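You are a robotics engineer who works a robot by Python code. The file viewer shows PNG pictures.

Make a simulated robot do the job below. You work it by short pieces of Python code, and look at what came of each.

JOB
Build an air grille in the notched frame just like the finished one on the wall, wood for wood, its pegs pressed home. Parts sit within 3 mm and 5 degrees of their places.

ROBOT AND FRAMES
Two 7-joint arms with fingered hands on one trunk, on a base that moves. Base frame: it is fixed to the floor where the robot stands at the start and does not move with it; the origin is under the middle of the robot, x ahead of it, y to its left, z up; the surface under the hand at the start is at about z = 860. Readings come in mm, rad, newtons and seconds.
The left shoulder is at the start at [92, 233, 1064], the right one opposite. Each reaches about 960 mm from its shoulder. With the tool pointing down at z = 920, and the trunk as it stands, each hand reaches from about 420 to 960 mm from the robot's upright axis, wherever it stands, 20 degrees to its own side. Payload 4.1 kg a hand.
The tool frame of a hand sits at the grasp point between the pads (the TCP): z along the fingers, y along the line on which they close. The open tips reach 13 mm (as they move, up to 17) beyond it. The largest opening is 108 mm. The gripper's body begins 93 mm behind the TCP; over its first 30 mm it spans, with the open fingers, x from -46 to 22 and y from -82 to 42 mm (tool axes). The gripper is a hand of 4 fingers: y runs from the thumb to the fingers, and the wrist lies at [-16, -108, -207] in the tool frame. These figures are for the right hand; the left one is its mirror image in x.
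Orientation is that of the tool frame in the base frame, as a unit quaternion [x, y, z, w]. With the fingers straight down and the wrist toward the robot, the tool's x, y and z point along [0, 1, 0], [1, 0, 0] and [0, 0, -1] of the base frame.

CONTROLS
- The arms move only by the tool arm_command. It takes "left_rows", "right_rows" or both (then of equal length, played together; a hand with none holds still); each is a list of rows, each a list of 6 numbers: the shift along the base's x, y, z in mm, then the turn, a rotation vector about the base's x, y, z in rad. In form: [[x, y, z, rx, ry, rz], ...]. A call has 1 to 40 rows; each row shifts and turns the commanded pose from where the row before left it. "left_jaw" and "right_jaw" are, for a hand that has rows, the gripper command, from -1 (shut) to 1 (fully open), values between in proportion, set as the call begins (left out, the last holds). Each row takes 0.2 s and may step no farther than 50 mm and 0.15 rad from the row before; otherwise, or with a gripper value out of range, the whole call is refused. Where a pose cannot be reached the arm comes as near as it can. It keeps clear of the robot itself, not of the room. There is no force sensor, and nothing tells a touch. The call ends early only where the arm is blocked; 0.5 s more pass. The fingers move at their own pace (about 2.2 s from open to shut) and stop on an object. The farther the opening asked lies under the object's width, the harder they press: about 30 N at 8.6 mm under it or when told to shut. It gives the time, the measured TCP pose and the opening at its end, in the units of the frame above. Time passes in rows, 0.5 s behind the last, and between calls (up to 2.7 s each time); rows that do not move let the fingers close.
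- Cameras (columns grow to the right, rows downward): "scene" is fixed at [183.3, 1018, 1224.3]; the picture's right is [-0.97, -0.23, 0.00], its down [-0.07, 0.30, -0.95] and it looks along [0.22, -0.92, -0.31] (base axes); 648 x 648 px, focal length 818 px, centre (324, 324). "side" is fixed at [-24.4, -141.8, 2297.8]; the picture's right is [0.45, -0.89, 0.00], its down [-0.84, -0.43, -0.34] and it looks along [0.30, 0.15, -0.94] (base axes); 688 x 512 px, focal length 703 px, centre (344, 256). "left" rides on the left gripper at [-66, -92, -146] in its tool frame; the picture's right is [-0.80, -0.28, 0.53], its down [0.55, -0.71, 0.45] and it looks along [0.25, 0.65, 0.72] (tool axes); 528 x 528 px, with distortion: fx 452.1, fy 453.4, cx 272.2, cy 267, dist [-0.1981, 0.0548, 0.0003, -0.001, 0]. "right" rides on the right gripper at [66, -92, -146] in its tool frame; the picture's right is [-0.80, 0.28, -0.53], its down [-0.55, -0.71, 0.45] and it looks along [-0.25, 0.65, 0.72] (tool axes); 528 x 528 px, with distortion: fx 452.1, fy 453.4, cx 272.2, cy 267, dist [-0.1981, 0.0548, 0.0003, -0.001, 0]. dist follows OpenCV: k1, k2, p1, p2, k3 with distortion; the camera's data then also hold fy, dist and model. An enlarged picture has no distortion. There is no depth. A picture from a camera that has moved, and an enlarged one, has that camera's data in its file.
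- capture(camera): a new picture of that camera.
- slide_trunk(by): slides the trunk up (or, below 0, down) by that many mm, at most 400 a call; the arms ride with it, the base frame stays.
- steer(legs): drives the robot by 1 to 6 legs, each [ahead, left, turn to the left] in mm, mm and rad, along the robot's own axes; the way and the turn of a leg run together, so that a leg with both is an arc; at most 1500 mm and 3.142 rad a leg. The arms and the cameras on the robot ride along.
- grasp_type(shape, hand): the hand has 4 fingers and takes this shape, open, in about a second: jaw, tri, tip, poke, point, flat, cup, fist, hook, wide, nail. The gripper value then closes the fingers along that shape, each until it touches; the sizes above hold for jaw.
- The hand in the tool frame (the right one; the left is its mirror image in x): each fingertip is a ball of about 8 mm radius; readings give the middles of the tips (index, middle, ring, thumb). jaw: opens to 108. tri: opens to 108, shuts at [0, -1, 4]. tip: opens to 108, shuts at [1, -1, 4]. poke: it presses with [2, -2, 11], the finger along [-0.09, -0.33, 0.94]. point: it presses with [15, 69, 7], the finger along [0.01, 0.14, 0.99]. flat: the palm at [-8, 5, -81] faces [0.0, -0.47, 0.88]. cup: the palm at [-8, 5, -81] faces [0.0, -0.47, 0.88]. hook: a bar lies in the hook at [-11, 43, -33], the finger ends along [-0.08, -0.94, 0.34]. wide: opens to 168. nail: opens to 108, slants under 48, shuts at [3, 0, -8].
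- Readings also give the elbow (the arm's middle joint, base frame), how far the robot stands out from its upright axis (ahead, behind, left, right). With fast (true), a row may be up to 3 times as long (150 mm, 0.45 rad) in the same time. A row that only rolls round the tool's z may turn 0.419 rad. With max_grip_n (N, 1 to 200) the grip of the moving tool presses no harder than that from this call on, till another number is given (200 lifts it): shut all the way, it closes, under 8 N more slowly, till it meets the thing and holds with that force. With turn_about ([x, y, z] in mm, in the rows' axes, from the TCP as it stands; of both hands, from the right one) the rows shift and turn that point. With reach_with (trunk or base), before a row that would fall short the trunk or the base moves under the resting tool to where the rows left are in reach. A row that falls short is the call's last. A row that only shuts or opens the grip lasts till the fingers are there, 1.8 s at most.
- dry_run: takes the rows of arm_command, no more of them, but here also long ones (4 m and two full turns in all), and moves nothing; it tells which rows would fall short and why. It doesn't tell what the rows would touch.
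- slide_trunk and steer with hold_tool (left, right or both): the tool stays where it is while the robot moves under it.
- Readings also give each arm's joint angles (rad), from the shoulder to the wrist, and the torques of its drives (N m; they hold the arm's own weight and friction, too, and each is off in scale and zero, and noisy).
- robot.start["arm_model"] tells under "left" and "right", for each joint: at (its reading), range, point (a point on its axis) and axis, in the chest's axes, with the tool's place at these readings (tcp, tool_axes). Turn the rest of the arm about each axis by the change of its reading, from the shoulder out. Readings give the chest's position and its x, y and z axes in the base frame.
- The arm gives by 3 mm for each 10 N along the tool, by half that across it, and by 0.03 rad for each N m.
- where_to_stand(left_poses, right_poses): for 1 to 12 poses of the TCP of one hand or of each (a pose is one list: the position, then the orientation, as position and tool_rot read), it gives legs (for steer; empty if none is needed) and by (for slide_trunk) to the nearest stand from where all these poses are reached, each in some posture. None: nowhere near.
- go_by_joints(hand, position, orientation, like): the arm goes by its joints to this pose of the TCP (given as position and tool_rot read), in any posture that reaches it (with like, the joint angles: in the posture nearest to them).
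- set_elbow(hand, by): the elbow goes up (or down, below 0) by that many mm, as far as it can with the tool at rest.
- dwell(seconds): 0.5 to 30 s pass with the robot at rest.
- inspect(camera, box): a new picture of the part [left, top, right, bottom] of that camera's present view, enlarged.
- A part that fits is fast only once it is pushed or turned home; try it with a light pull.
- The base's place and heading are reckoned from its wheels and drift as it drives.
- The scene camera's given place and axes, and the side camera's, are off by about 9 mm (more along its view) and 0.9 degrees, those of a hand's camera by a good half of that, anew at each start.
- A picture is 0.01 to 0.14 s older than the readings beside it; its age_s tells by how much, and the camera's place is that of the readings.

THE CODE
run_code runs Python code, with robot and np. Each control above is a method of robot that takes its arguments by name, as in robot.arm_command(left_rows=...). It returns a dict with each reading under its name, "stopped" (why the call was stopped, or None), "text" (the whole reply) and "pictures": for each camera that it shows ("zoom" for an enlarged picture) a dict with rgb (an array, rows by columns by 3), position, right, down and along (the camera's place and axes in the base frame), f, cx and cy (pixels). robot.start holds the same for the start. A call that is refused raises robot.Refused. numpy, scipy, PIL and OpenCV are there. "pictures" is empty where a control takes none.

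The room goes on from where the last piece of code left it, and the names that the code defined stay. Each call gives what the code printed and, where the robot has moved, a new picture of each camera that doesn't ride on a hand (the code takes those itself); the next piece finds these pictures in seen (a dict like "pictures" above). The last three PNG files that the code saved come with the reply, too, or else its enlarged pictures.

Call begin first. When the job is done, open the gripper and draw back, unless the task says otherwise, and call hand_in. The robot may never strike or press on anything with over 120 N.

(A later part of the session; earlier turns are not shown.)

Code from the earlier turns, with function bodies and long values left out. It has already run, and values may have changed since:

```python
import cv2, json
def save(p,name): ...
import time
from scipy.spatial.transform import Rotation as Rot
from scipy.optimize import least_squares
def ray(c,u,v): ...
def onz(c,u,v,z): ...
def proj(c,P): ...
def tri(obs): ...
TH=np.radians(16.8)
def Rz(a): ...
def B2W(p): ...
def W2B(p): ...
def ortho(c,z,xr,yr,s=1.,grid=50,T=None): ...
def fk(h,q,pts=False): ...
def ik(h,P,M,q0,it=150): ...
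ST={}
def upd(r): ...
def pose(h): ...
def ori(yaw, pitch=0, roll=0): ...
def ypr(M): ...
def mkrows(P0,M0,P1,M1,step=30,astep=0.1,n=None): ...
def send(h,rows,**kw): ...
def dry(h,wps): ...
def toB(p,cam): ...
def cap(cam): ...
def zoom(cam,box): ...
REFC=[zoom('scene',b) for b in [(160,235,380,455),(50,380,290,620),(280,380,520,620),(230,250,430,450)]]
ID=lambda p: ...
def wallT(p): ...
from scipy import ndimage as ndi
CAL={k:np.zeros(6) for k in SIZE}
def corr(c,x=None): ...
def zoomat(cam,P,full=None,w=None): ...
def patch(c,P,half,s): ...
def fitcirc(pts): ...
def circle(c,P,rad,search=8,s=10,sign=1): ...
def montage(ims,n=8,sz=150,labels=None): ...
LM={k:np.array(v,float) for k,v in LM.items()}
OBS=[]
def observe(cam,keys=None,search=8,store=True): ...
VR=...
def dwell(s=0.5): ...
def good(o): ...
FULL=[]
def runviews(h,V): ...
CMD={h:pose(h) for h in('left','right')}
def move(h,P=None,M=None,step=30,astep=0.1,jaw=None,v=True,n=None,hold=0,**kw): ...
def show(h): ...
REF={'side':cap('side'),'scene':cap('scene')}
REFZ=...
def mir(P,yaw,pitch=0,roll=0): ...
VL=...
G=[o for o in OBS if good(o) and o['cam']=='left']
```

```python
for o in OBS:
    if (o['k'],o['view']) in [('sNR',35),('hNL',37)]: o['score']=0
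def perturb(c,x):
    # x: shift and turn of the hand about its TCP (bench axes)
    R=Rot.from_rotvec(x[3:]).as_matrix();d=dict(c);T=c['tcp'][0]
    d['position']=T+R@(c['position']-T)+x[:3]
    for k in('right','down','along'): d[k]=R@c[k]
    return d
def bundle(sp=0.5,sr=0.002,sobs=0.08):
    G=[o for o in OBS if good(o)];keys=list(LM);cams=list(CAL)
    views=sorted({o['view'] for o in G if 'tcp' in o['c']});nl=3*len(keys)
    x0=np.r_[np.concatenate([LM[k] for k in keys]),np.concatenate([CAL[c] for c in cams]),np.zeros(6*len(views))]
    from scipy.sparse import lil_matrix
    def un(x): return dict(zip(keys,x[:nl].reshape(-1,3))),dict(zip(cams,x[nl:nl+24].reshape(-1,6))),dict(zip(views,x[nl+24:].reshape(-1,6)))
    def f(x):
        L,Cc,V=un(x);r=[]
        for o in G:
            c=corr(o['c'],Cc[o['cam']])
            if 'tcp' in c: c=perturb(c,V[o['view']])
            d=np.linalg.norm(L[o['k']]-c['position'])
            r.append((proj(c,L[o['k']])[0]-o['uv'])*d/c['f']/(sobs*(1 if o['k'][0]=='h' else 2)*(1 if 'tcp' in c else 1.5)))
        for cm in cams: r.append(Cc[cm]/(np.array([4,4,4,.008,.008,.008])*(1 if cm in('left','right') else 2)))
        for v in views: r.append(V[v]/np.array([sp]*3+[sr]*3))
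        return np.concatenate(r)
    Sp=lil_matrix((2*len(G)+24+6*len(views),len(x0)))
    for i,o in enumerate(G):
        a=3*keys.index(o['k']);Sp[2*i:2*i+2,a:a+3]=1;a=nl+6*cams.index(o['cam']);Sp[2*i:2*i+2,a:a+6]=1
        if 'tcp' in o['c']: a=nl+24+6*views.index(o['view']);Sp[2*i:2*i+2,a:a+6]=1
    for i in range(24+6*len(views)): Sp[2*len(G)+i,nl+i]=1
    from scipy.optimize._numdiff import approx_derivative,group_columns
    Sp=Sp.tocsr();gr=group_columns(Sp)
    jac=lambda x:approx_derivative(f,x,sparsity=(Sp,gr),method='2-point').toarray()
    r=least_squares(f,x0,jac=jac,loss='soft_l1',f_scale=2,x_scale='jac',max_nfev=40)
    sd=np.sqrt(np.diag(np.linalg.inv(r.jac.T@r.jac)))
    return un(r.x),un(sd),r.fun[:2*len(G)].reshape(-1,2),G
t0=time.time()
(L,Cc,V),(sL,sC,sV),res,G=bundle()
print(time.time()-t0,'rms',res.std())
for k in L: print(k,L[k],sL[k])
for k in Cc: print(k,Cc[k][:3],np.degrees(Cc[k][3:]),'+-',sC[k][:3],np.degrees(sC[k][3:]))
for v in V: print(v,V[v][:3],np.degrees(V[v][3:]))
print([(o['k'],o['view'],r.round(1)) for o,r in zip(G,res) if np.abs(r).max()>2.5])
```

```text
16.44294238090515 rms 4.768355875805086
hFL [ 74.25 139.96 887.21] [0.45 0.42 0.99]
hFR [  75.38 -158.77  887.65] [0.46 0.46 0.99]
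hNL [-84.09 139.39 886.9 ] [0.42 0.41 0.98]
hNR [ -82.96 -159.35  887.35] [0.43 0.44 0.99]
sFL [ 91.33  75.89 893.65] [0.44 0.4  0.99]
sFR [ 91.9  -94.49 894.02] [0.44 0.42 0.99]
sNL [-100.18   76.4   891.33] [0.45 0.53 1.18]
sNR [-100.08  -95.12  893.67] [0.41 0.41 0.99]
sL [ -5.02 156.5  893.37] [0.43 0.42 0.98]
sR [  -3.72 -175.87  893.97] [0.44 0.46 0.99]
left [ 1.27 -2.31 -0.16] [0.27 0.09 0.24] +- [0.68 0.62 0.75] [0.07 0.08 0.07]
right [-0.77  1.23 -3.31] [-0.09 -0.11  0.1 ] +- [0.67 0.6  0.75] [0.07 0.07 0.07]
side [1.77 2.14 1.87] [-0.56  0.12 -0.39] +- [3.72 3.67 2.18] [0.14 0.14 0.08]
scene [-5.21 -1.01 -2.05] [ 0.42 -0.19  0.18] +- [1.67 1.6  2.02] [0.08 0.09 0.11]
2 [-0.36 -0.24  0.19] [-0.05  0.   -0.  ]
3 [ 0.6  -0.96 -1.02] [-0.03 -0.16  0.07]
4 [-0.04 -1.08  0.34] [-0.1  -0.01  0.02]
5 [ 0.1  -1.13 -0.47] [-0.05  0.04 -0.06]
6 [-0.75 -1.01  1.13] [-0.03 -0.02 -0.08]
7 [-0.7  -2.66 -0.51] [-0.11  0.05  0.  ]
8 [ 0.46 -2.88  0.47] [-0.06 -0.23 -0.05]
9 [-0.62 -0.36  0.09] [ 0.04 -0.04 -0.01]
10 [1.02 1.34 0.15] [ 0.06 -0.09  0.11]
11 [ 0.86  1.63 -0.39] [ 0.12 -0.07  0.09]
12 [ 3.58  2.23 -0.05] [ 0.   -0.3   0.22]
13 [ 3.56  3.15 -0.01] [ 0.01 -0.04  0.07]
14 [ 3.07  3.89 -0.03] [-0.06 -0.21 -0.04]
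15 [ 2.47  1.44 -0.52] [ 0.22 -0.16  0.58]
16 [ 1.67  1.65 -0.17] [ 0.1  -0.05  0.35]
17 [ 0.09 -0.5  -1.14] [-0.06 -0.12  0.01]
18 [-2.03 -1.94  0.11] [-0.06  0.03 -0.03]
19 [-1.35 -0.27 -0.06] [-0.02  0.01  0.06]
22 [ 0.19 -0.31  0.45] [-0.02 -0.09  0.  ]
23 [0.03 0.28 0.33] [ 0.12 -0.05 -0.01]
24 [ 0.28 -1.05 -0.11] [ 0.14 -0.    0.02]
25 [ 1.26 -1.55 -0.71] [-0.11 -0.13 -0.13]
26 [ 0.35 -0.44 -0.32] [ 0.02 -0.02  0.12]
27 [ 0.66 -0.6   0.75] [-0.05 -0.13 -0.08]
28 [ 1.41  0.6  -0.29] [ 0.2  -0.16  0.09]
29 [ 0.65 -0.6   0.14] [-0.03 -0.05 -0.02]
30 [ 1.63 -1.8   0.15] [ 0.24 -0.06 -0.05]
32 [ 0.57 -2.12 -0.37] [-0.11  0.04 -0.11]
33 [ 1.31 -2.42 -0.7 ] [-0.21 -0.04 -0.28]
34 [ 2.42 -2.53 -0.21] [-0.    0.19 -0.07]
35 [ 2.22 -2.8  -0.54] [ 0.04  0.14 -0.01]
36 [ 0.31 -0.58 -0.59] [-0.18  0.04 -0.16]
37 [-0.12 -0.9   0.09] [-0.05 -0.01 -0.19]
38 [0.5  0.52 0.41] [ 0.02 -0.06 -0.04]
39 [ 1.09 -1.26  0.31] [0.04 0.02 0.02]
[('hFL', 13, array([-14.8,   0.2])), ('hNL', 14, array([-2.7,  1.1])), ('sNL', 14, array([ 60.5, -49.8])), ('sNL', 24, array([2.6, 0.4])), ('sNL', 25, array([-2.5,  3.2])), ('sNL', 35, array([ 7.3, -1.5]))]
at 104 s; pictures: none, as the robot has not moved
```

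```python
for o in OBS:
    if (o['k'],o['view']) in [('hFL',13),('sNL',14)]: o['score']=0
def bundle(sp=0.5,sr=0.002,sobs=0.08,use=None):
    G=[o for o in OBS if good(o) and (use is None or o['cam'] in use)];keys=list(LM);cams=list(CAL)
    views=sorted({o['view'] for o in G if 'tcp' in o['c']});nl=3*len(keys)
    x0=np.r_[np.concatenate([LM[k] for k in keys]),np.concatenate([CAL[c] for c in cams]),np.zeros(6*len(views))]
    from scipy.sparse import lil_matrix
    def un(x): return dict(zip(keys,x[:nl].reshape(-1,3))),dict(zip(cams,x[nl:nl+24].reshape(-1,6))),dict(zip(views,x[nl+24:].reshape(-1,6)))
    def f(x):
        L,Cc,V=un(x);r=[]
        for o in G:
            c=corr(o['c'],Cc[o['cam']])
            if 'tcp' in c: c=perturb(c,V[o['view']])
            d=np.linalg.norm(LM[o['k']]-o['c']['position'])
            r.append((proj(c,L[o['k']])[0]-o['uv'])*d/c['f']/(sobs*(1 if o['k'][0]=='h' else 2)*(1 if 'tcp' in c else 1.5)))
        for cm in cams: r.append(Cc[cm]/(np.array([4,4,4,.008,.008,.008])*(1 if cm in('left','right') else 2)))
        for v in views: r.append(V[v]/np.array([sp]*3+[sr]*3))
        return np.concatenate(r)
    Sp=lil_matrix((2*len(G)+24+6*len(views),len(x0)))
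    for i,o in enumerate(G):
        a=3*keys.index(o['k']);Sp[2*i:2*i+2,a:a+3]=1;a=nl+6*cams.index(o['cam']);Sp[2*i:2*i+2,a:a+6]=1
        if 'tcp' in o['c']: a=nl+24+6*views.index(o['view']);Sp[2*i:2*i+2,a:a+6]=1
    for i in range(24+6*len(views)): Sp[2*len(G)+i,nl+i]=1
    from scipy.optimize._numdiff import approx_derivative,group_columns
    Sp=Sp.tocsr();gr=group_columns(Sp);x=x0.copy()
    for it in range(5):
        r=f(x);J=approx_derivative(f,x,sparsity=(Sp,gr),method='2-point',abs_step=1e-5).toarray()
        w=np.ones(len(r))
        if it>1: w[:2*len(G)]=1/np.sqrt(1+(r[:2*len(G)]/2.5)**2)
        Hs=(J*w[:,None]**2).T@J+1e-8*np.eye(len(x));x=x-np.linalg.solve(Hs,J.T@(w*w*r))
    sd=np.sqrt(np.diag(np.linalg.inv(Hs)))
    return un(x),un(sd),f(x)[:2*len(G)].reshape(-1,2),G
def report():
    print('rms',res.std())
    for k in L: print(k,L[k],sL[k])
    for k in Cc: print(k,Cc[k][:3],np.degrees(Cc[k][3:]),'+-',sC[k][:3],np.degrees(sC[k][3:]))
    for v in V:
        o=[o for o in G if o['view']==v][0]
        print(v,V[v][:3],np.degrees(V[v][3:]),o['c']['tcp'][0].round(),ypr(o['c']['tcp'][1]).round(),np.array(o['q']))
    print([(o['k'],o['view'],r.round(1)) for o,r in zip(G,res) if np.abs(r).max()>2.5])
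(L,Cc,V),(sL,sC,sV),res,G=bundle(sp=0.7);report()
```

```text
rms 0.1795538484803324
hFL [ 71.   140.84 885.39] [0.3  0.31 0.94]
hFR [  71.9  -157.2   885.42] [0.3  0.31 0.94]
hNL [-87.05 140.35 885.43] [0.3  0.31 0.93]
hNR [ -86.13 -157.7   885.41] [0.3  0.3  0.94]
sFL [ 88.02  76.88 891.69] [0.29 0.27 0.93]
sFR [ 88.51 -93.15 891.74] [0.28 0.27 0.93]
sNL [-103.64   76.28  891.68] [0.28 0.31 0.94]
sNR [-103.12  -93.72  891.68] [0.28 0.28 0.93]
sL [ -8.08 157.39 891.69] [0.3  0.31 0.93]
sR [  -7.   -174.29  891.66] [0.29 0.31 0.94]
left [3.9 0.  0.6] [ 0.21 -0.13  0.43] +- [0.61 0.53 0.66] [0.06 0.07 0.07]
right [-3.36  4.87 -3.35] [-0.05 -0.16  0.16] +- [0.59 0.51 0.66] [0.06 0.06 0.07]
side [-0.82 -0.1   5.65] [-0.77  0.14 -0.32] +- [3.57 3.44 1.89] [0.13 0.14 0.07]
scene [-5.49  0.47  1.22] [ 0.37  0.01 -0.01] +- [1.42 1.51 1.65] [0.07 0.08 0.09]
2 [-0.05  0.2   0.51] [ 0.02 -0.03  0.01] [-61. -22. 988.] [ 0. -0.  0.] [ 1.44  0.7  -1.17  2.13 -2.18  1.7  -1.51]
3 [ 1.3  -0.44 -0.14] [-0.01 -0.04  0.03] [-110.   41. 1000.] [ 0.  0. -0.] [ 1.61  0.52 -1.26  2.12 -2.09  1.74 -1.27]
4 [ 0.55 -0.35  0.42] [-0.05  0.    0.03] [-108. -132.  998.] [ 0. -0. -0.] [ 1.49  1.06 -1.25  2.41 -2.09  1.55 -1.46]
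5 [ 0.3  -0.22 -0.36] [-0.01  0.01 -0.06] [ -21. -170.  973.] [-0.  0.  0.] [ 1.4   1.16 -1.29  2.17 -2.14  1.32 -1.73]
6 [ 0.18 -0.25  0.02] [-0.01 -0.03 -0.08] [ -59. -119. 1038.] [ 0.  0. 20.] [ 1.53  1.03 -1.24  1.97 -1.66  1.49 -1.89]
7 [-0.5  -0.1  -0.38] [-0.05  0.06 -0.02] [ -41. -119.  989.] [30.  0.  0.] [ 1.35  1.16 -1.21  2.15 -1.98  1.06 -2.26]
8 [ 0.74 -0.37  1.38] [-0.01 -0.11 -0.06] [-61.  20. 984.] [35. -0. -0.] [ 1.46  0.78 -1.23  2.08 -2.09  1.22 -2.07]
9 [-0.22  0.14  0.75] [ 0.05 -0.02 -0.04] [-18.  89. 966.] [ 0. -0. -0.] [ 1.53  0.43 -1.26  1.79 -2.22  1.61 -1.52]
10 [ 0.4  -0.22  0.23] [-0.01 -0.03 -0.  ] [ -41.   60. 1000.] [-45.  -0.   0.] [ 1.84  0.35 -1.52  1.62 -1.75  1.78 -0.77]
11 [-0.15  0.25 -0.31] [ 0.03  0.   -0.03] [-60. -59. 990.] [-50.   0.  -0.] [ 1.83  0.61 -1.63  1.93 -1.74  1.73 -0.63]
12 [0.65 0.28 0.48] [-0.02  0.01  0.07] [-50. -40. 979.] [-90.  -0.  -0.] [ 1.88  0.46 -1.79  1.59 -1.35  1.74 -0.21]
13 [0.16 0.5  0.01] [ 0.02 -0.03 -0.  ] [-18. 131. 980.] [-90.  -0.  -0.] [ 1.94  0.01 -1.8   0.95 -1.23  1.83 -0.41]
14 [-0.02  0.9  -0.04] [-0.01 -0.   -0.08] [ -59.  150. 1018.] [-90.   0.  10.] [ 1.98  0.13 -1.68  1.18 -1.18  1.73 -0.26]
15 [ 0.76  0.33 -0.56] [ 0.07 -0.02  0.08] [-29.  59. 959.] [-90.   0.   0.] [ 1.9   0.19 -1.82  1.25 -1.28  1.75 -0.3 ]
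16 [ 0.61  0.42 -0.1 ] [ 0.02 -0.02  0.08] [-61.  41. 989.] [-60.   0.   0.] [ 2.01  0.32 -1.78  1.62 -1.47  1.61 -0.52]
17 [ 0.57 -0.06 -0.5 ] [-0.   -0.08  0.04] [-99. -20. 959.] [ 0. -0.  0.] [ 2.01  0.61 -1.84  2.2  -2.05  1.21 -0.98]
18 [-0.99 -0.76 -0.4 ] [-0.03  0.07  0.01] [-100. -100.  960.] [  0. -15.  15.] [ 2.03  0.72 -1.96  2.07 -1.69  1.18 -1.48]
19 [-0.18 -0.11 -0.54] [-0.01  0.05  0.03] [-98.  60. 979.] [-0. 15. 15.] [ 1.93  0.67 -1.75  2.   -1.79  0.89 -1.24]
22 [-0.62 -0.39  0.85] [-0.04 -0.04 -0.03] [ -68.  198. 1078.] [ 0.  0. -0.] [ 1.24  1.27 -0.77  2.28 -1.91  1.61 -1.9 ]
23 [-0.86  0.83  0.37] [0.04 0.02 0.06] [-60.  -3. 991.] [ 0.  0. -0.] [ 1.44  0.64 -1.15  2.1  -2.19  1.75 -1.49]
24 [-0.61 -0.01 -0.13] [0.03 0.03 0.01] [-108.  -65. 1000.] [ 0.  0. -0.] [ 1.66  0.48 -1.29  2.07 -2.07  1.74 -1.24]
25 [ 0.47 -1.52 -0.02] [-0.06 -0.01 -0.06] [-109.  108. 1002.] [ 0.  0. -0.] [ 1.55  0.99 -1.29  2.4  -2.07  1.58 -1.38]
26 [-0.69  0.14  0.01] [-0.01  0.    0.06] [-19. 150. 970.] [ 0.  0. -0.] [ 1.45  1.12 -1.34  2.17 -2.15  1.34 -1.67]
27 [ 0.42 -0.44  0.38] [-0.03 -0.05 -0.01] [ -59.  100. 1041.] [-0.  0. 20.] [ 1.58  1.01 -1.27  1.96 -1.65  1.49 -1.84]
28 [ 0.15  0.53 -0.25] [ 0.03 -0.02  0.04] [-40.  99. 991.] [-30.   0.  -0.] [ 1.42  1.13 -1.27  2.15 -2.    1.07 -2.18]
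29 [-0.84 -0.98 -0.14] [-0.09  0.07  0.02] [-59. -42. 984.] [-35.  -0.   0.] [ 1.5   0.74 -1.27  2.04 -2.09  1.21 -2.03]
30 [ 0.4  -0.38  0.01] [ 0.02 -0.04 -0.1 ] [ -20. -110.  970.] [-0.  0. -0.] [ 1.57  0.4  -1.29  1.75 -2.19  1.61 -1.49]
32 [-0.38 -0.18 -0.25] [-0.04  0.06  0.02] [-62.  40. 991.] [50.  0. -0.] [ 1.87  0.57 -1.67  1.9  -1.69  1.7  -0.6 ]
33 [-0.38  0.21 -0.43] [-0.02  0.08 -0.04] [-51.  18. 981.] [90.  0. -0.] [ 1.89  0.42 -1.8   1.55 -1.31  1.75 -0.2 ]
34 [-0.35  0.73  0.27] [ 0.    0.06 -0.07] [ -19. -152.  982.] [90.  0. -0.] [ 1.95 -0.04 -1.83  0.86 -1.2   1.85 -0.44]
35 [-0.47  1.   -0.44] [0.04 0.02 0.02] [ -62. -172. 1023.] [90.  0. 10.] [ 2.    0.09 -1.7   1.11 -1.14  1.74 -0.27]
36 [-0.76  0.17 -0.14] [-0.    0.05  0.08] [-58. -59. 990.] [60.  0. -0.] [ 2.02  0.29 -1.78  1.57 -1.44  1.63 -0.52]
37 [-0.34 -0.81 -0.09] [-0.02  0.02 -0.09] [-100.    1.  962.] [ 0.  0. -0.] [ 2.02  0.57 -1.82  2.18 -2.02  1.24 -0.97]
38 [0.11 0.83 0.13] [-0.01 -0.01 -0.  ] [-99.  81. 961.] [-0. 15. 15.] [ 2.02  0.69 -1.93  2.05 -1.68  1.21 -1.45]
39 [ 0.59  0.15 -0.55] [-0.02  0.02  0.08] [-100.  -77.  981.] [  0. -15.  15.] [ 1.91  0.64 -1.71  1.99 -1.8   0.94 -1.21]
[]
at 104 s; pictures: none, as the robot has not moved
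```

```python
for k in CAL: CAL[k]=Cc[k].copy()
cen=np.mean([L[k] for k in L if k[0]=='h'],0)
d=(L['hFL']+L['hNL'])-(L['hFR']+L['hNR']);da=np.arctan2(-d[0],d[1]);print(cen,np.degrees(da))
Ro=Rz(da);c0=np.array([cen[0],cen[1],0])
def cv_(p): return (np.asarray(p)-c0)@Ro
O=B2W(c0);TH=TH+da;RB=Rz(TH)
LM={k:cv_(L[k]) for k in L}
for h in CMD: CMD[h]=(cv_(CMD[h][0]),Ro.T@CMD[h][1])
def conv(c):
    c['position']=cv_(c['position'])
    for k in('right','down','along'): c[k]=Ro.T@c[k]
    if 'tcp' in c: c['tcp']=(cv_(c['tcp'][0]),Ro.T@c['tcp'][1])
for o in OBS: conv(o['c'])
for c in FULL+REFZ+REFC+list(REF.values()): conv(c)
ZT=cen[2]
for k in LM: print(k,LM[k])
def orth(c,z,xr,yr,s,grid=10): return ortho(corr(c),z,xr,yr,s,grid,T=ID)
z=zoomat('side',[0,0,ZT],w=190)
save(orth(z,ZT,(-110,110),(-180,180),3.5,20),'a.png')
z=zoomat('side',[40,-340,ZT],w=200)
save(orth(z,ZT,(-100,180),(-520,-130),3,20),'b.png')
z=zoomat('side',[70,340,ZT],w=260)
save(orth(z,878,(-110,280),(150,530),2.5,20),'c.png')
```

```text
[ -7.57  -8.43 885.41] 0.17538684224396292
hFL [ 79.02 149.03 885.39]
hFR [  79.01 -149.02  885.42]
hNL [-79.02 149.02 885.43]
hNR [ -79.01 -149.03  885.41]
sFL [ 95.85  85.02 891.69]
sFR [ 95.82 -85.01 891.74]
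sNL [-95.81  85.   891.68]
sNR [-95.82 -84.99 891.68]
sL [  0.   165.81 891.69]
sR [   0.06 -165.86  891.66]
at 104 s; pictures: a.png, b.png, c.png
```

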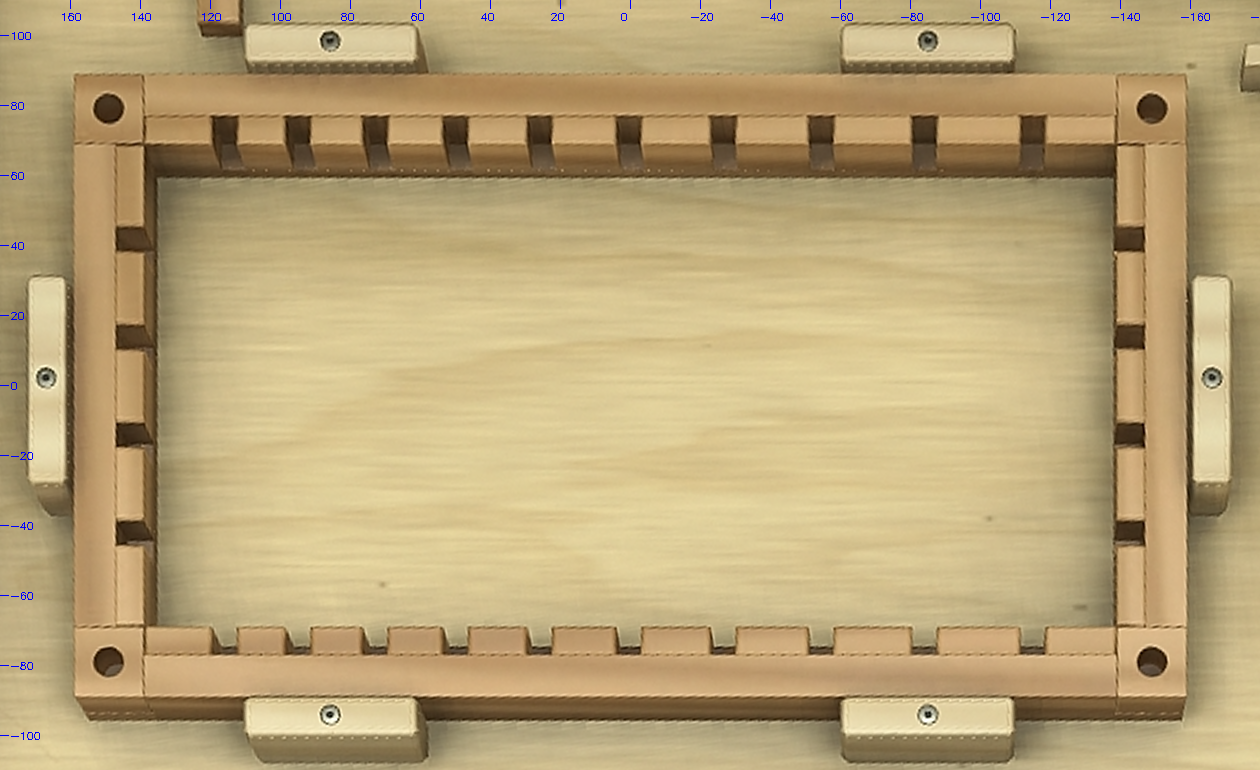

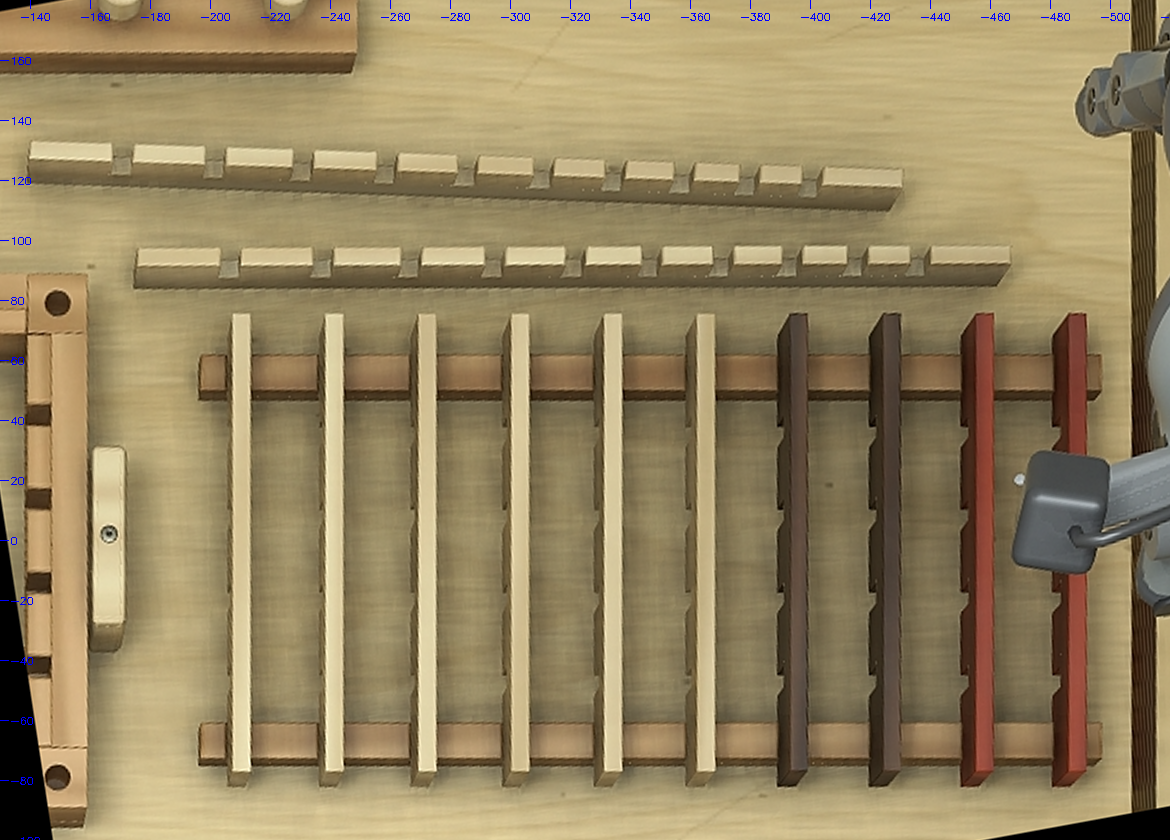

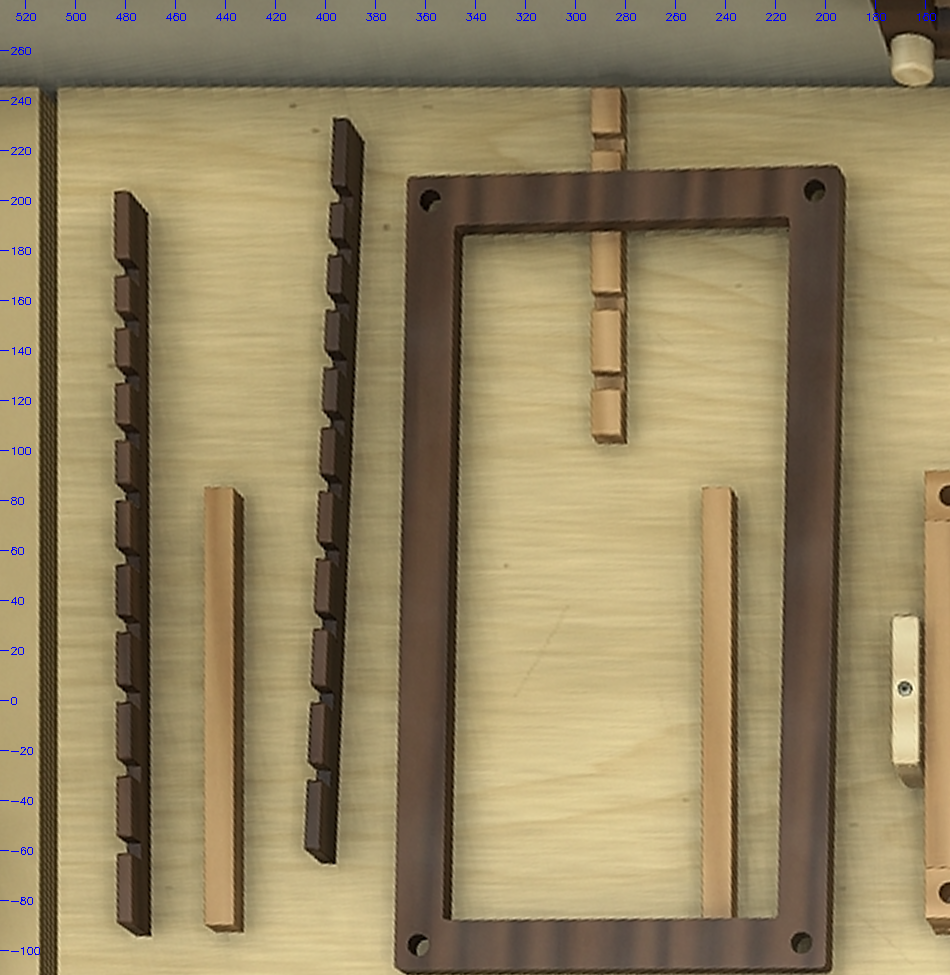

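```python
def planeY(y): return lambda p: np.c_[p[:,1],np.full(len(p),float(y)),p[:,0]]
def planeX(x): return lambda p: np.c_[np.full(len(p),float(x)),p[:,1],p[:,0]]
z=zoom('scene',[50,300,390,640]);
za=zoomat('scene',[160,483,870],w=170);zb=zoomat('scene',[-50,483,870],w=170)
a=ortho(corr(za),0,(850,895),(110,215),9,5,T=planeY(484));b=ortho(corr(zb),0,(850,895),(-105,0),9,5,T=planeY(484))
zc=zoomat('scene',[0,-139,875],w=150)
c=ortho(corr(zc),0,(850,895),(-52.5,52.5),9,5,T=planeY(-139))
save(np.vstack([a,b,c]),'a.png')
# notch centres from the side camera
def edges(prof,s,top):
    g=np.gradient(ndi.gaussian_filter1d(prof,s*.25));from scipy.signal import find_peaks
    out=[]
    for sg in(-1,1):
        pk,_=find_peaks(sg*g,height=.35*np.abs(g).max(),distance=s*3)
        out.append(np.array([top-(p+0.5*(g[p-1]-g[p+1])/(g[p-1]-2*g[p]+g[p+1]))/s for p in pk]))
    return out
pr=[]
for yc in(90,0,-90):
    z=zoomat('side',[73,yc,ZT]);im=orth(z,ZT,(72,75),(yc-45,yc+45),10,0);pr.append(im.astype(float).mean((0,2)))
e=edges(np.concatenate(pr),10,135);print(e,(e[0]+e[1])/2,e[0]-e[1])
for yy in(143,-143):
    z=zoomat('side',[0,yy,ZT]);im=orth(z,ZT,(-60,60),(yy-2,yy+2),10,0);e=edges(im.astype(float).mean((1,2)),10,60);print(e)
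# cover holes
CH={}
for k,P in dict(a=(200,358,872),b=(204,204,893),c=(-98,363,872),d=(-97,210,893)).items():
    z1=zoomat('side',P);z2=zoomat('scene',P)
    o1=circle(z1,np.array(P,float),4.3,14);o2=circle(z2,np.array(P,float),4.3,25)
    Q,e=tri([(corr(z1),*o1['uv']),(corr(z2),*o2['uv'])]);print(k,Q,e,o1['r'],o2['r'],o1['err'],o2['err']);CH[k]=Q
```

```text
[array([ 119.54,   98.53,   76.54,   53.55,   29.61,    4.1 ,  -22.82,  -50.86,  -80.38, -111.36]), array([ 112.32,   91.37,   69.25,   46.34,   22.39,   -3.16,  -30.12,  -58.1 ,  -87.56, -118.54])] [ 115.93   94.95   72.9    49.95   26.      0.47  -26.47  -54.48  -83.97 -114.95] [7.22 7.16 7.29 7.21 7.21 7.26 7.29 7.24 7.18 7.18]
[array([ 45.39,  17.38, -10.63, -38.62]), array([ 38.16,  10.11, -17.88, -45.82])]
[array([ 45.38,  17.4 , -10.62, -38.61]), array([ 38.23,  10.16, -17.91, -44.46])]
a [202.44 359.61 872.41] [0.0685419514199911, 0.06854195142002575] 4.390831705431092 4.68704166206032 0.07249638474821865 0.23003521015525868
b [199.39 202.42 887.55] [0.0170875853707627, 0.01708758537069484] 4.337451417814877 4.759257148849899 0.07945408592801328 0.25705550427064805
c [-95.65 365.29 869.45] [0.07992643516797306, 0.07992643516797618] 4.535648775541982 4.5899415542642314 0.050967101060482634 0.21549049271191761
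d [-98.72 208.24 884.65] [0.021773538842187173, 0.02177353884226016] 4.336378387240071 4.455818788832678 0.05436782378636096 0.2192840022059439
at 104 s; pictures: a.png
```

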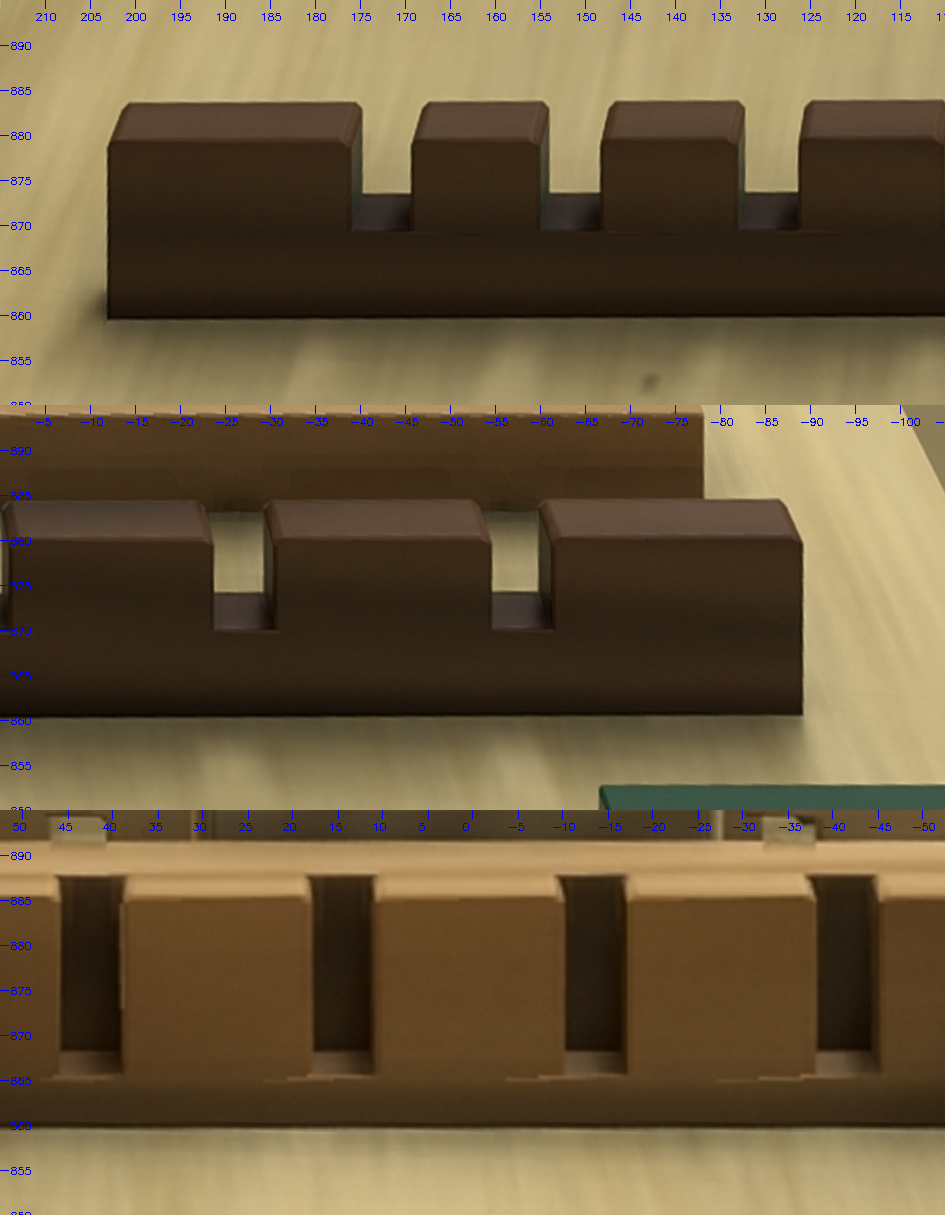

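```python
NY=[116,95,73,50,26,0.5,-26.5,-54.5,-84,-115];NX=[42,14,-14,-42];ZB=ZT-26
move('right',(-30,-100,1080),ori(0),v=False);move('right',(0,0,1000),ori(0))
def grip(h,j,hold=1,**kw):
    r=send(h,[[0.]*6]*hold,**{h+'_jaw':float(j)},**kw);return ST[h+'_finger_gap']
ims=[];ims2=[]
for shape in('jaw','tri','tip','nail'):
    upd(robot.grasp_type(shape=shape,hand='right'))
    for j in(-0.5,-0.7,-0.8,-0.89):
        g=grip('right',j);print(shape,j,g,ST['right_fingertips'])
    z=zoomat('scene',[0,0,1030],w=130);ims.append(cv2.resize(z['rgb'],(440,440)));ims2.append(cv2.resize(cap('right')['rgb'],(440,440)))
save(np.vstack([np.hstack(ims[:2]),np.hstack(ims[2:])]),'a.png');save(np.vstack([np.hstack(ims2[:2]),np.hstack(ims2[2:])]),'b.png')
```

```text
right P [   0.8   -2.  1000.8] err [ 0.8 -2.   0.8] ypr [-0.14  0.12  0.23] gap 107.8 q [ 2.03  0.68 -1.85  1.93 -1.9   1.06 -1.34] elb [-135. -290. 1406.]
jaw -0.5 26.8 [[9.2, 17.1, 3.2], [-9.7, 20.7, 4.2], [-27.3, 21.8, 0.6], [0.6, -18.1, 2.1]]
jaw -0.7 15.5 [[8.4, 15.4, 4.4], [-9.5, 15.5, 4.0], [-27.2, 16.0, 0.2], [-0.2, -16.2, 2.9]]
jaw -0.8 12.4 [[7.1, 12.5, 3.8], [-10.1, 12.8, 3.6], [-27.1, 13.1, -0.3], [1.0, -10.8, 1.9]]
jaw -0.89 6.6 [[8.4, 9.7, 4.4], [-10.9, 10.6, 3.8], [-26.9, 10.8, -0.5], [0.0, -11.8, 3.0]]
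tri -0.5 25.3 [[9.4, 17.8, 4.5], [-10.1, 17.4, 3.2], [-26.5, -8.2, -61.1], [-0.2, -17.2, 2.1]]
tri -0.7 14.9 [[9.9, 15.3, 3.9], [-8.7, 14.9, 4.2], [-26.9, -7.5, -60.5], [-0.4, -14.0, 2.6]]
tri -0.8 11.4 [[7.9, 11.7, 4.4], [-8.8, 13.2, 3.5], [-26.9, -7.5, -60.5], [1.2, -11.2, 2.0]]
tri -0.89 5.7 [[8.9, 10.7, 4.8], [-9.3, 11.4, 4.4], [-26.9, -7.5, -60.5], [0.3, -11.8, 3.3]]
tip -0.5 24.3 [[-0.1, 19.8, 3.7], [-8.9, -4.2, -50.6], [-26.8, -7.5, -59.7], [-1.0, -21.3, 2.7]]
tip -0.7 16.6 [[1.5, 7.7, 2.9], [-8.7, -3.5, -52.9], [-27.1, -6.8, -61.2], [1.1, -9.8, 1.0]]
tip -0.8 11.6 [[1.4, 9.7, 2.9], [-10.0, -3.8, -51.0], [-27.7, -7.7, -60.1], [1.1, -10.8, 2.5]]
tip -0.89 8.3 [[1.9, 6.9, 2.4], [-9.8, -3.6, -51.9], [-26.6, -7.3, -60.8], [1.7, -8.9, 1.8]]
nail -0.5 26.2 [[2.0, 20.4, -7.6], [-8.8, -4.3, -51.7], [-26.6, -7.9, -60.5], [0.8, -21.5, -9.3]]
nail -0.7 14.1 [[2.0, 12.4, -7.2], [-8.8, -4.3, -51.7], [-26.9, -7.5, -60.7], [1.3, -13.3, -10.0]]
nail -0.8 10.2 [[2.7, 12.8, -6.9], [-8.7, -4.3, -50.7], [-27.2, -7.9, -60.1], [1.3, -13.8, -8.2]]
nail -0.89 4.4 [[2.8, 7.9, -8.4], [-9.6, -4.2, -54.3], [-27.1, -8.0, -61.4], [3.4, -6.3, -10.0]]
at 133 s; pictures: scene, side, a.png, b.png
```

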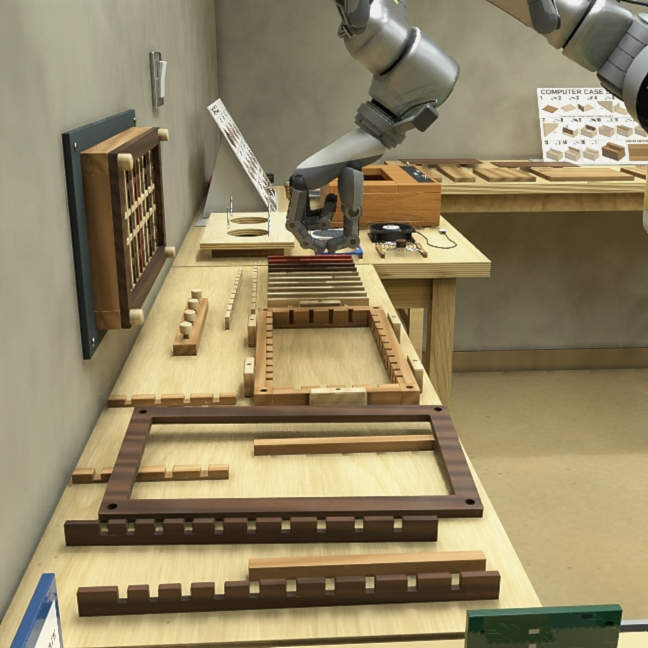

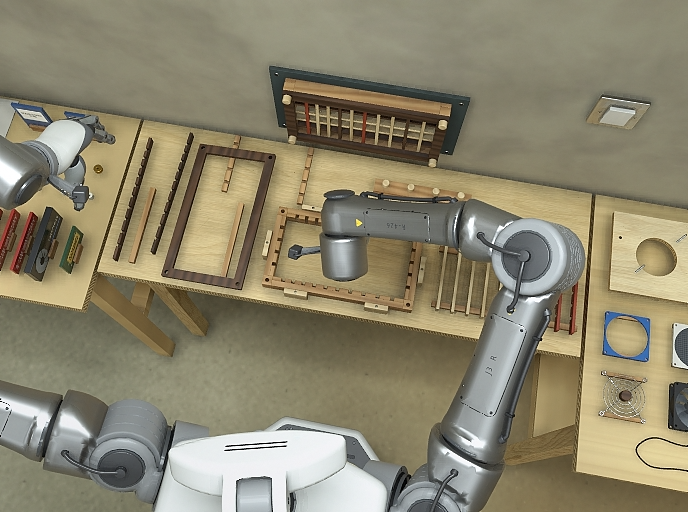

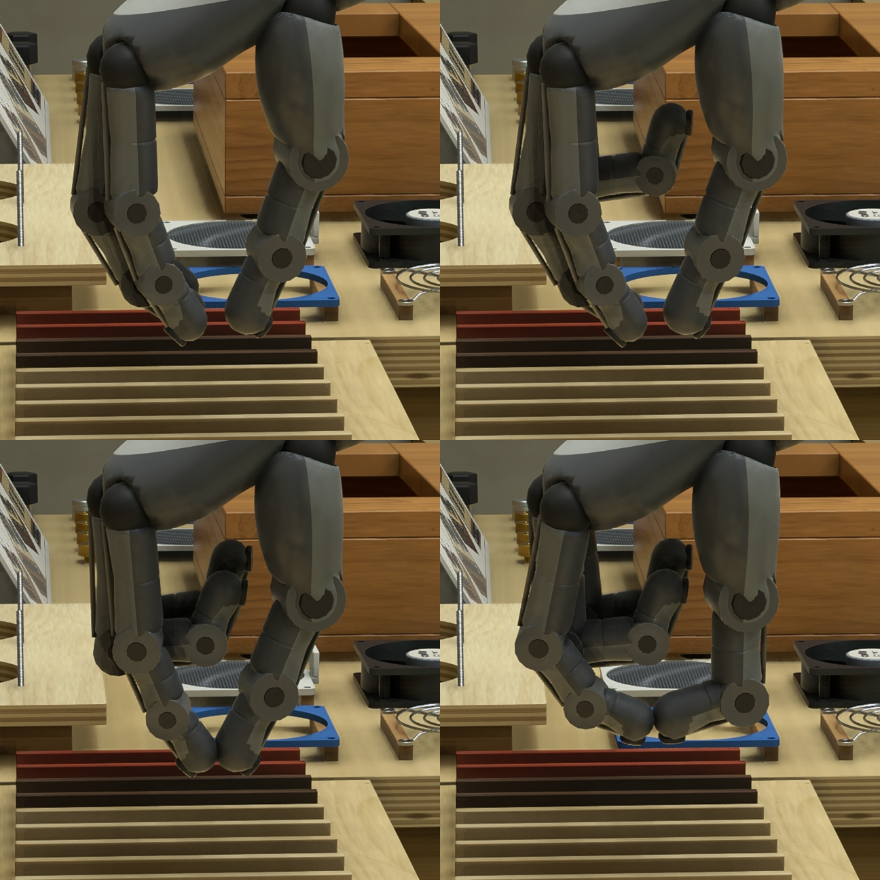

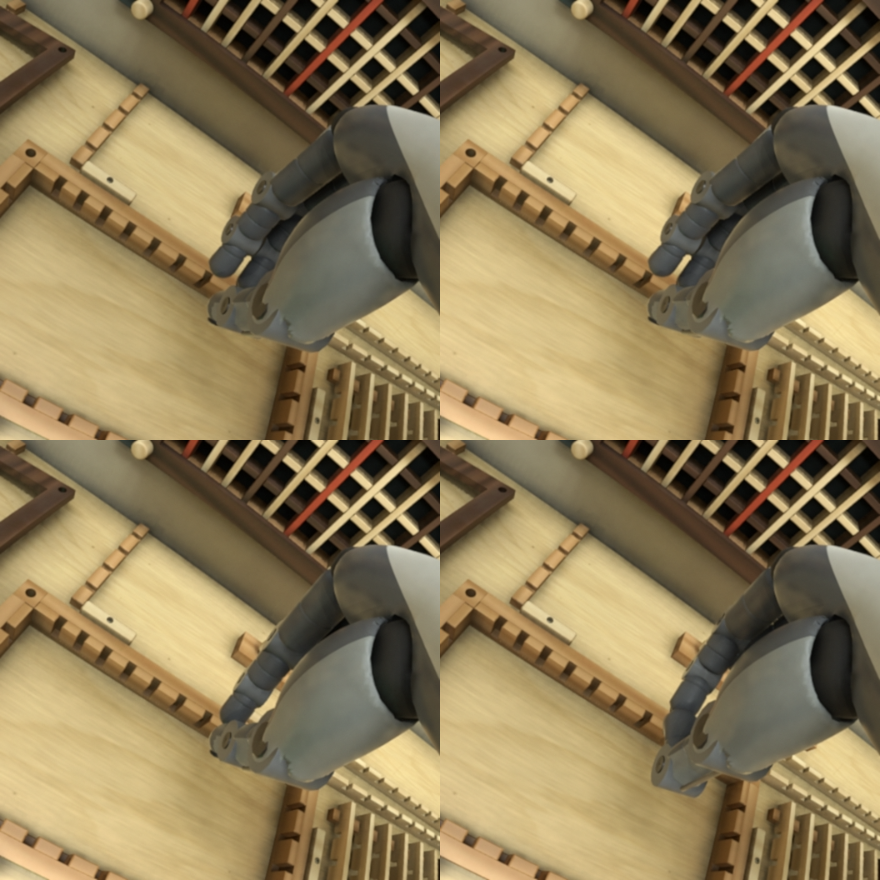

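```python
upd(robot.grasp_type(shape='tri',hand='right'));grip('right',-0.75)
def good2(o): return o['err']<0.13 and o['score']>0.3 and abs(o['r']-(4.27 if o['k'][0]=='h' else 3.0))<0.3
def locate(h,keys=None,search=2.5,v=False):
    oo=[o for o in observe(h,keys,search,store=False) if good2(o)]
    T=pose(h)
    def f(x):
        r=[x/np.array([.7]*3+[.0015]*3)]
        for o in oo:
            c=perturb(corr(o['c']),x);d=np.linalg.norm(LM[o['k']]-c['position'])
            r.append((proj(c,LM[o['k']])[0]-o['uv'])*d/c['f']/(0.03 if o['k'][0]=='h' else 0.06))
        return np.concatenate(r)
    x=np.zeros(6)
    for it in range(4):
        r0=f(x);J=np.array([(f(x+e*1e-5)-r0)/1e-5 for e in np.eye(6)]).T
        x=x-np.linalg.lstsq(J,r0,rcond=None)[0]
    if v: print('  loc',[o['k'] for o in oo],x[:3],np.degrees(x[3:]),'res',np.abs(f(x)[6:]).max().round(1) if oo else None)
    return T[0]+x[:3],Rot.from_rotvec(x[3:]).as_matrix()@T[1],x,len(oo)
move('right',(-60,60,960),ori(0),v=False)
def trial(d,yaw=0):
    P,M=CMD['right'];move('right',P+np.array(d),Rz(np.radians(yaw))@M,v=False,hold=2)
    p,m,x,n=locate('right');print(CMD['right'][0],'%.2f'%ypr(CMD['right'][1])[0],'| vis err',p-CMD['right'][0],ypr(m),n,'| read err',pose('right')[0]-CMD['right'][0],ypr(pose('right')[1]))
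trial([0,0,0]);trial([0,0,0])
for d in [(.5,0,0),(.5,0,0),(.5,0,0),(-.5,0,0),(-.5,0,0),(0,.5,0),(0,.5,0),(0,-.5,0),(0,-.5,0),(0,0,-2),(0,0,-2),(0,0,-2)]: trial(d)
for y in (.2,.2,-.2,-.2): trial((0,0,0),y)
```

```text
[-60.  60. 960.] -0.00 | vis err [ 3.41 -0.2  -0.92] [-0.17  0.05  0.25] 6 | read err [ 2.17  0.89 -1.  ] [-0.14  0.12  0.23]
[-60.  60. 960.] -0.00 | vis err [ 3.35 -0.09 -0.84] [-0.17  0.04  0.23] 5 | read err [ 2.17  0.89 -0.9 ] [-0.14  0.12  0.23]
[-59.5  60.  960. ] -0.00 | vis err [ 2.95 -0.1  -0.86] [-0.17  0.04  0.23] 5 | read err [ 1.67  0.89 -0.9 ] [-0.14  0.12  0.23]
[-59.  60. 960.] -0.00 | vis err [ 2.42 -0.19 -0.86] [-0.17  0.04  0.23] 5 | read err [ 1.17  0.89 -0.9 ] [-0.14  0.12  0.23]
[-58.5  60.  960. ] -0.00 | vis err [ 1.92 -0.2  -0.85] [-0.17  0.04  0.23] 5 | read err [ 0.67  0.89 -0.9 ] [-0.14  0.12  0.23]
[-59.  60. 960.] -0.00 | vis err [ 2.44 -0.11 -0.86] [-0.17  0.04  0.23] 5 | read err [ 1.17  0.89 -0.9 ] [-0.14  0.12  0.23]
[-59.5  60.  960. ] -0.00 | vis err [ 1.84 -0.83 -0.85] [-0.21  0.07  0.22] 6 | read err [ 1.47 -0.09 -0.7 ] [-0.14  0.12  0.23]
[-59.5  60.5 960. ] -0.00 | vis err [ 2.16 -0.39  0.08] [-0.16  0.17  0.18] 6 | read err [ 0.92 -0.01 -0.4 ] [-0.14  0.12  0.23]
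[-59.5  61.  960. ] -0.00 | vis err [1.18 0.52 0.63] [-0.13  0.03  0.31] 6 | read err [0.23 0.33 0.3 ] [-0.14  0.12  0.23]
[-59.5  60.5 960. ] -0.00 | vis err [ 1.92  0.16 -1.57] [-0.19  0.13  0.29] 6 | read err [ 0.45 -0.18 -1.1 ] [-0.14  0.12  0.23]
[-59.5  60.  960. ] -0.00 | vis err [ 1.92  0.75 -1.57] [-0.19  0.13  0.29] 6 | read err [ 0.48  0.42 -1.1 ] [-0.14  0.12  0.23]
[-59.5  60.  958. ] -0.00 | vis err [ 0.55 -0.56 -0.29] [-0.2   0.02  0.36] 6 | read err [ 0.46  0.01 -1.3 ] [-0.14  0.12  0.23]
[-59.5  60.  956. ] -0.00 | vis err [-0.52 -1.04  0.32] [-0.15  0.08  0.24] 6 | read err [-0.17 -0.32 -0.1 ] [-0.14  0.12  0.23]
[-59.5  60.  954. ] -0.00 | vis err [ 1.18 -0.57 -1.09] [-0.19  0.05  0.26] 6 | read err [ 0.37 -0.28 -1.  ] [-0.14  0.12  0.23]
[-59.5  60.  954. ] 0.20 | vis err [ 0.96 -0.5  -0.89] [-0.19  0.05  0.26] 6 | read err [ 0.27 -0.25 -0.9 ] [-0.14  0.12  0.23]
[-59.5  60.  954. ] 0.40 | vis err [ 0.63 -0.14 -0.62] [ 0.29 -0.18  0.39] 6 | read err [ 0.3  -0.15 -0.7 ] [ 0.27 -0.11  0.34]
[-59.5  60.  954. ] 0.20 | vis err [ 2.5  -0.12 -0.88] [0.24 0.01 0.45] 6 | read err [ 1.98 -0.14 -1.  ] [0.27 0.05 0.32]
[-59.5  60.  954. ] -0.00 | vis err [ 1.26  0.68 -1.43] [-0.1  -0.23  0.29] 6 | read err [ 0.35  0.67 -1.4 ] [-0.05 -0.27  0.37]
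at 151 s; pictures: scene, side, 727_zoom.png, 728_zoom.png, 729_zoom.png
```

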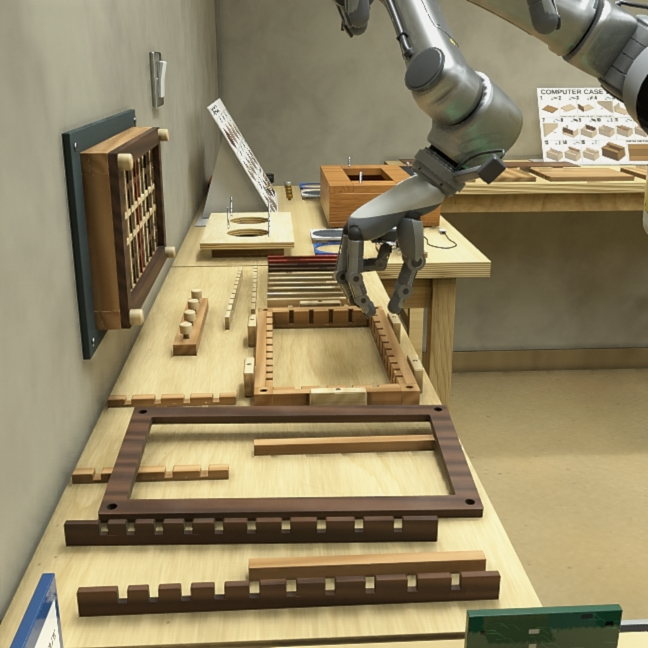

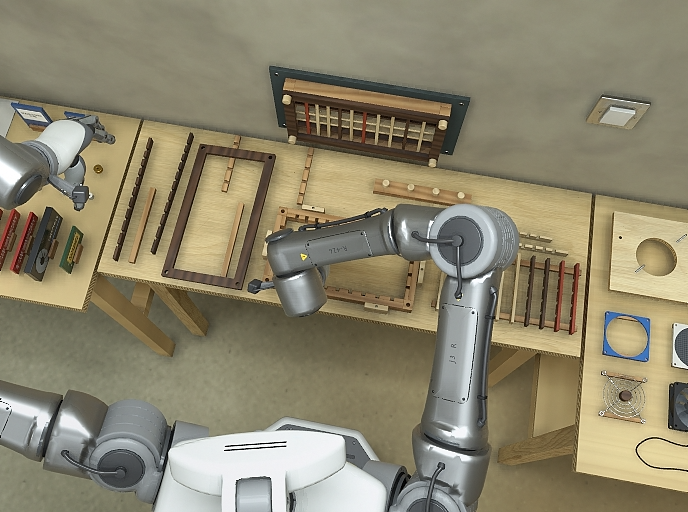

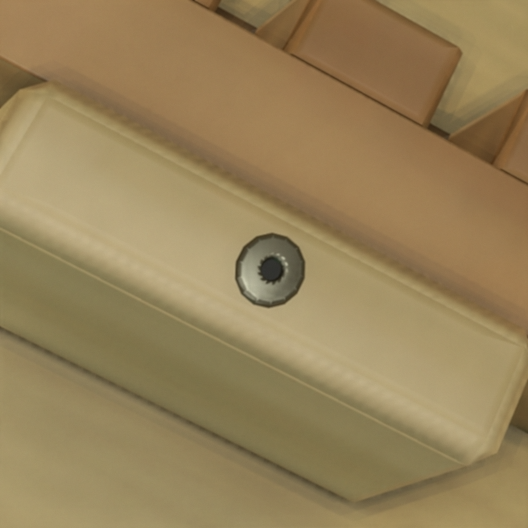

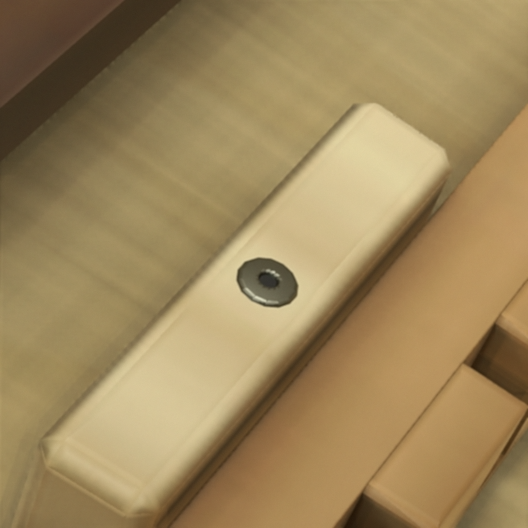

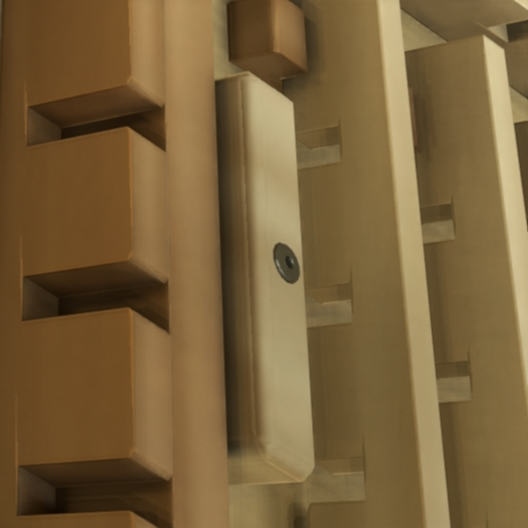

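```python
def trunk(by):
    r=upd(robot.slide_trunk(by=float(by)))
    for h in CMD: CMD[h]=(CMD[h][0]+[0,0,by],CMD[h][1])
    return r
def rep(t):
    p,m,x,n=locate('right');print(t,'| vis',p,ypr(m),n,'| read',pose('right')[0],'q',np.array(ST['right_joint angles']).round(3).tolist(),ST['clock'])
rep('start')
for i in range(3): move('right',v=False,hold=4);rep('zero')
for by in(-2,-2,-4,-10,3,15):
    trunk(by);rep('trunk %d'%by)
move('right',v=False,hold=4);rep('zero')
print(CMD['right'][0])
```

```text
start | vis [-58.24  60.68 952.57] [-0.1  -0.23  0.29] 6 | read [-59.15  60.67 952.6 ] q [2.014, 0.45, -1.819, 1.958, -1.963, 1.168, -1.082] 150.5
zero | vis [-58.34  60.64 952.56] [-0.1  -0.23  0.29] 6 | read [-59.28  60.6  952.6 ] q [2.014, 0.45, -1.819, 1.958, -1.963, 1.168, -1.082] 151.6
zero | vis [-58.35  60.64 952.55] [-0.1  -0.23  0.29] 6 | read [-59.28  60.6  952.6 ] q [2.014, 0.45, -1.819, 1.958, -1.963, 1.168, -1.082] 152.7
zero | vis [-58.36  60.64 952.56] [-0.1  -0.23  0.29] 6 | read [-59.28  60.6  952.6 ] q [2.014, 0.45, -1.819, 1.958, -1.963, 1.168, -1.082] 153.8
trunk -2 | vis [-56.42  61.66 950.66] [-0.1  -0.27  0.4 ] 6 | read [-57.55  61.12 950.9 ] q [2.011, 0.449, -1.82, 1.958, -1.967, 1.168, -1.079] 154.4
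trunk -2 | vis [-56.88  59.25 949.44] [-0.17 -0.35  0.45] 6 | read [-58.41  60.02 949.2 ] q [2.012, 0.45, -1.822, 1.96, -1.965, 1.166, -1.079] 155.2
trunk -4 | vis [-57.75  60.42 945.67] [-0.05 -0.33  0.39] 6 | read [-58.83  61.72 945.5 ] q [2.014, 0.447, -1.826, 1.958, -1.965, 1.162, -1.077] 156.0
trunk -10 | vis [-56.6   62.49 935.99] [-0.07 -0.31  0.3 ] 7 | read [-57.71  62.32 935.8 ] q [2.014, 0.447, -1.826, 1.958, -1.967, 1.162, -1.075] 156.9
trunk 3 | vis [-59.17  61.52 940.15] [-0.05 -0.23  0.38] 6 | read [-59.2   61.21 938.8 ] q [2.018, 0.45, -1.822, 1.958, -1.96, 1.162, -1.082] 157.7
trunk 15 | vis [-57.87  60.38 952.53] [-0.15 -0.15  0.59] 6 | read [-58.29  60.09 952.7 ] q [2.016, 0.449, -1.824, 1.962, -1.963, 1.162, -1.077] 158.7
zero | vis [-57.76  60.53 952.73] [-0.15 -0.11  0.34] 6 | read [-58.26  60.19 952.9 ] q [2.016, 0.449, -1.824, 1.96, -1.963, 1.162, -1.077] 159.7
[-59.5  60.  954. ]
at 160 s; pictures: scene, side, 837_zoom.png, 838_zoom.png, 839_zoom.png
```

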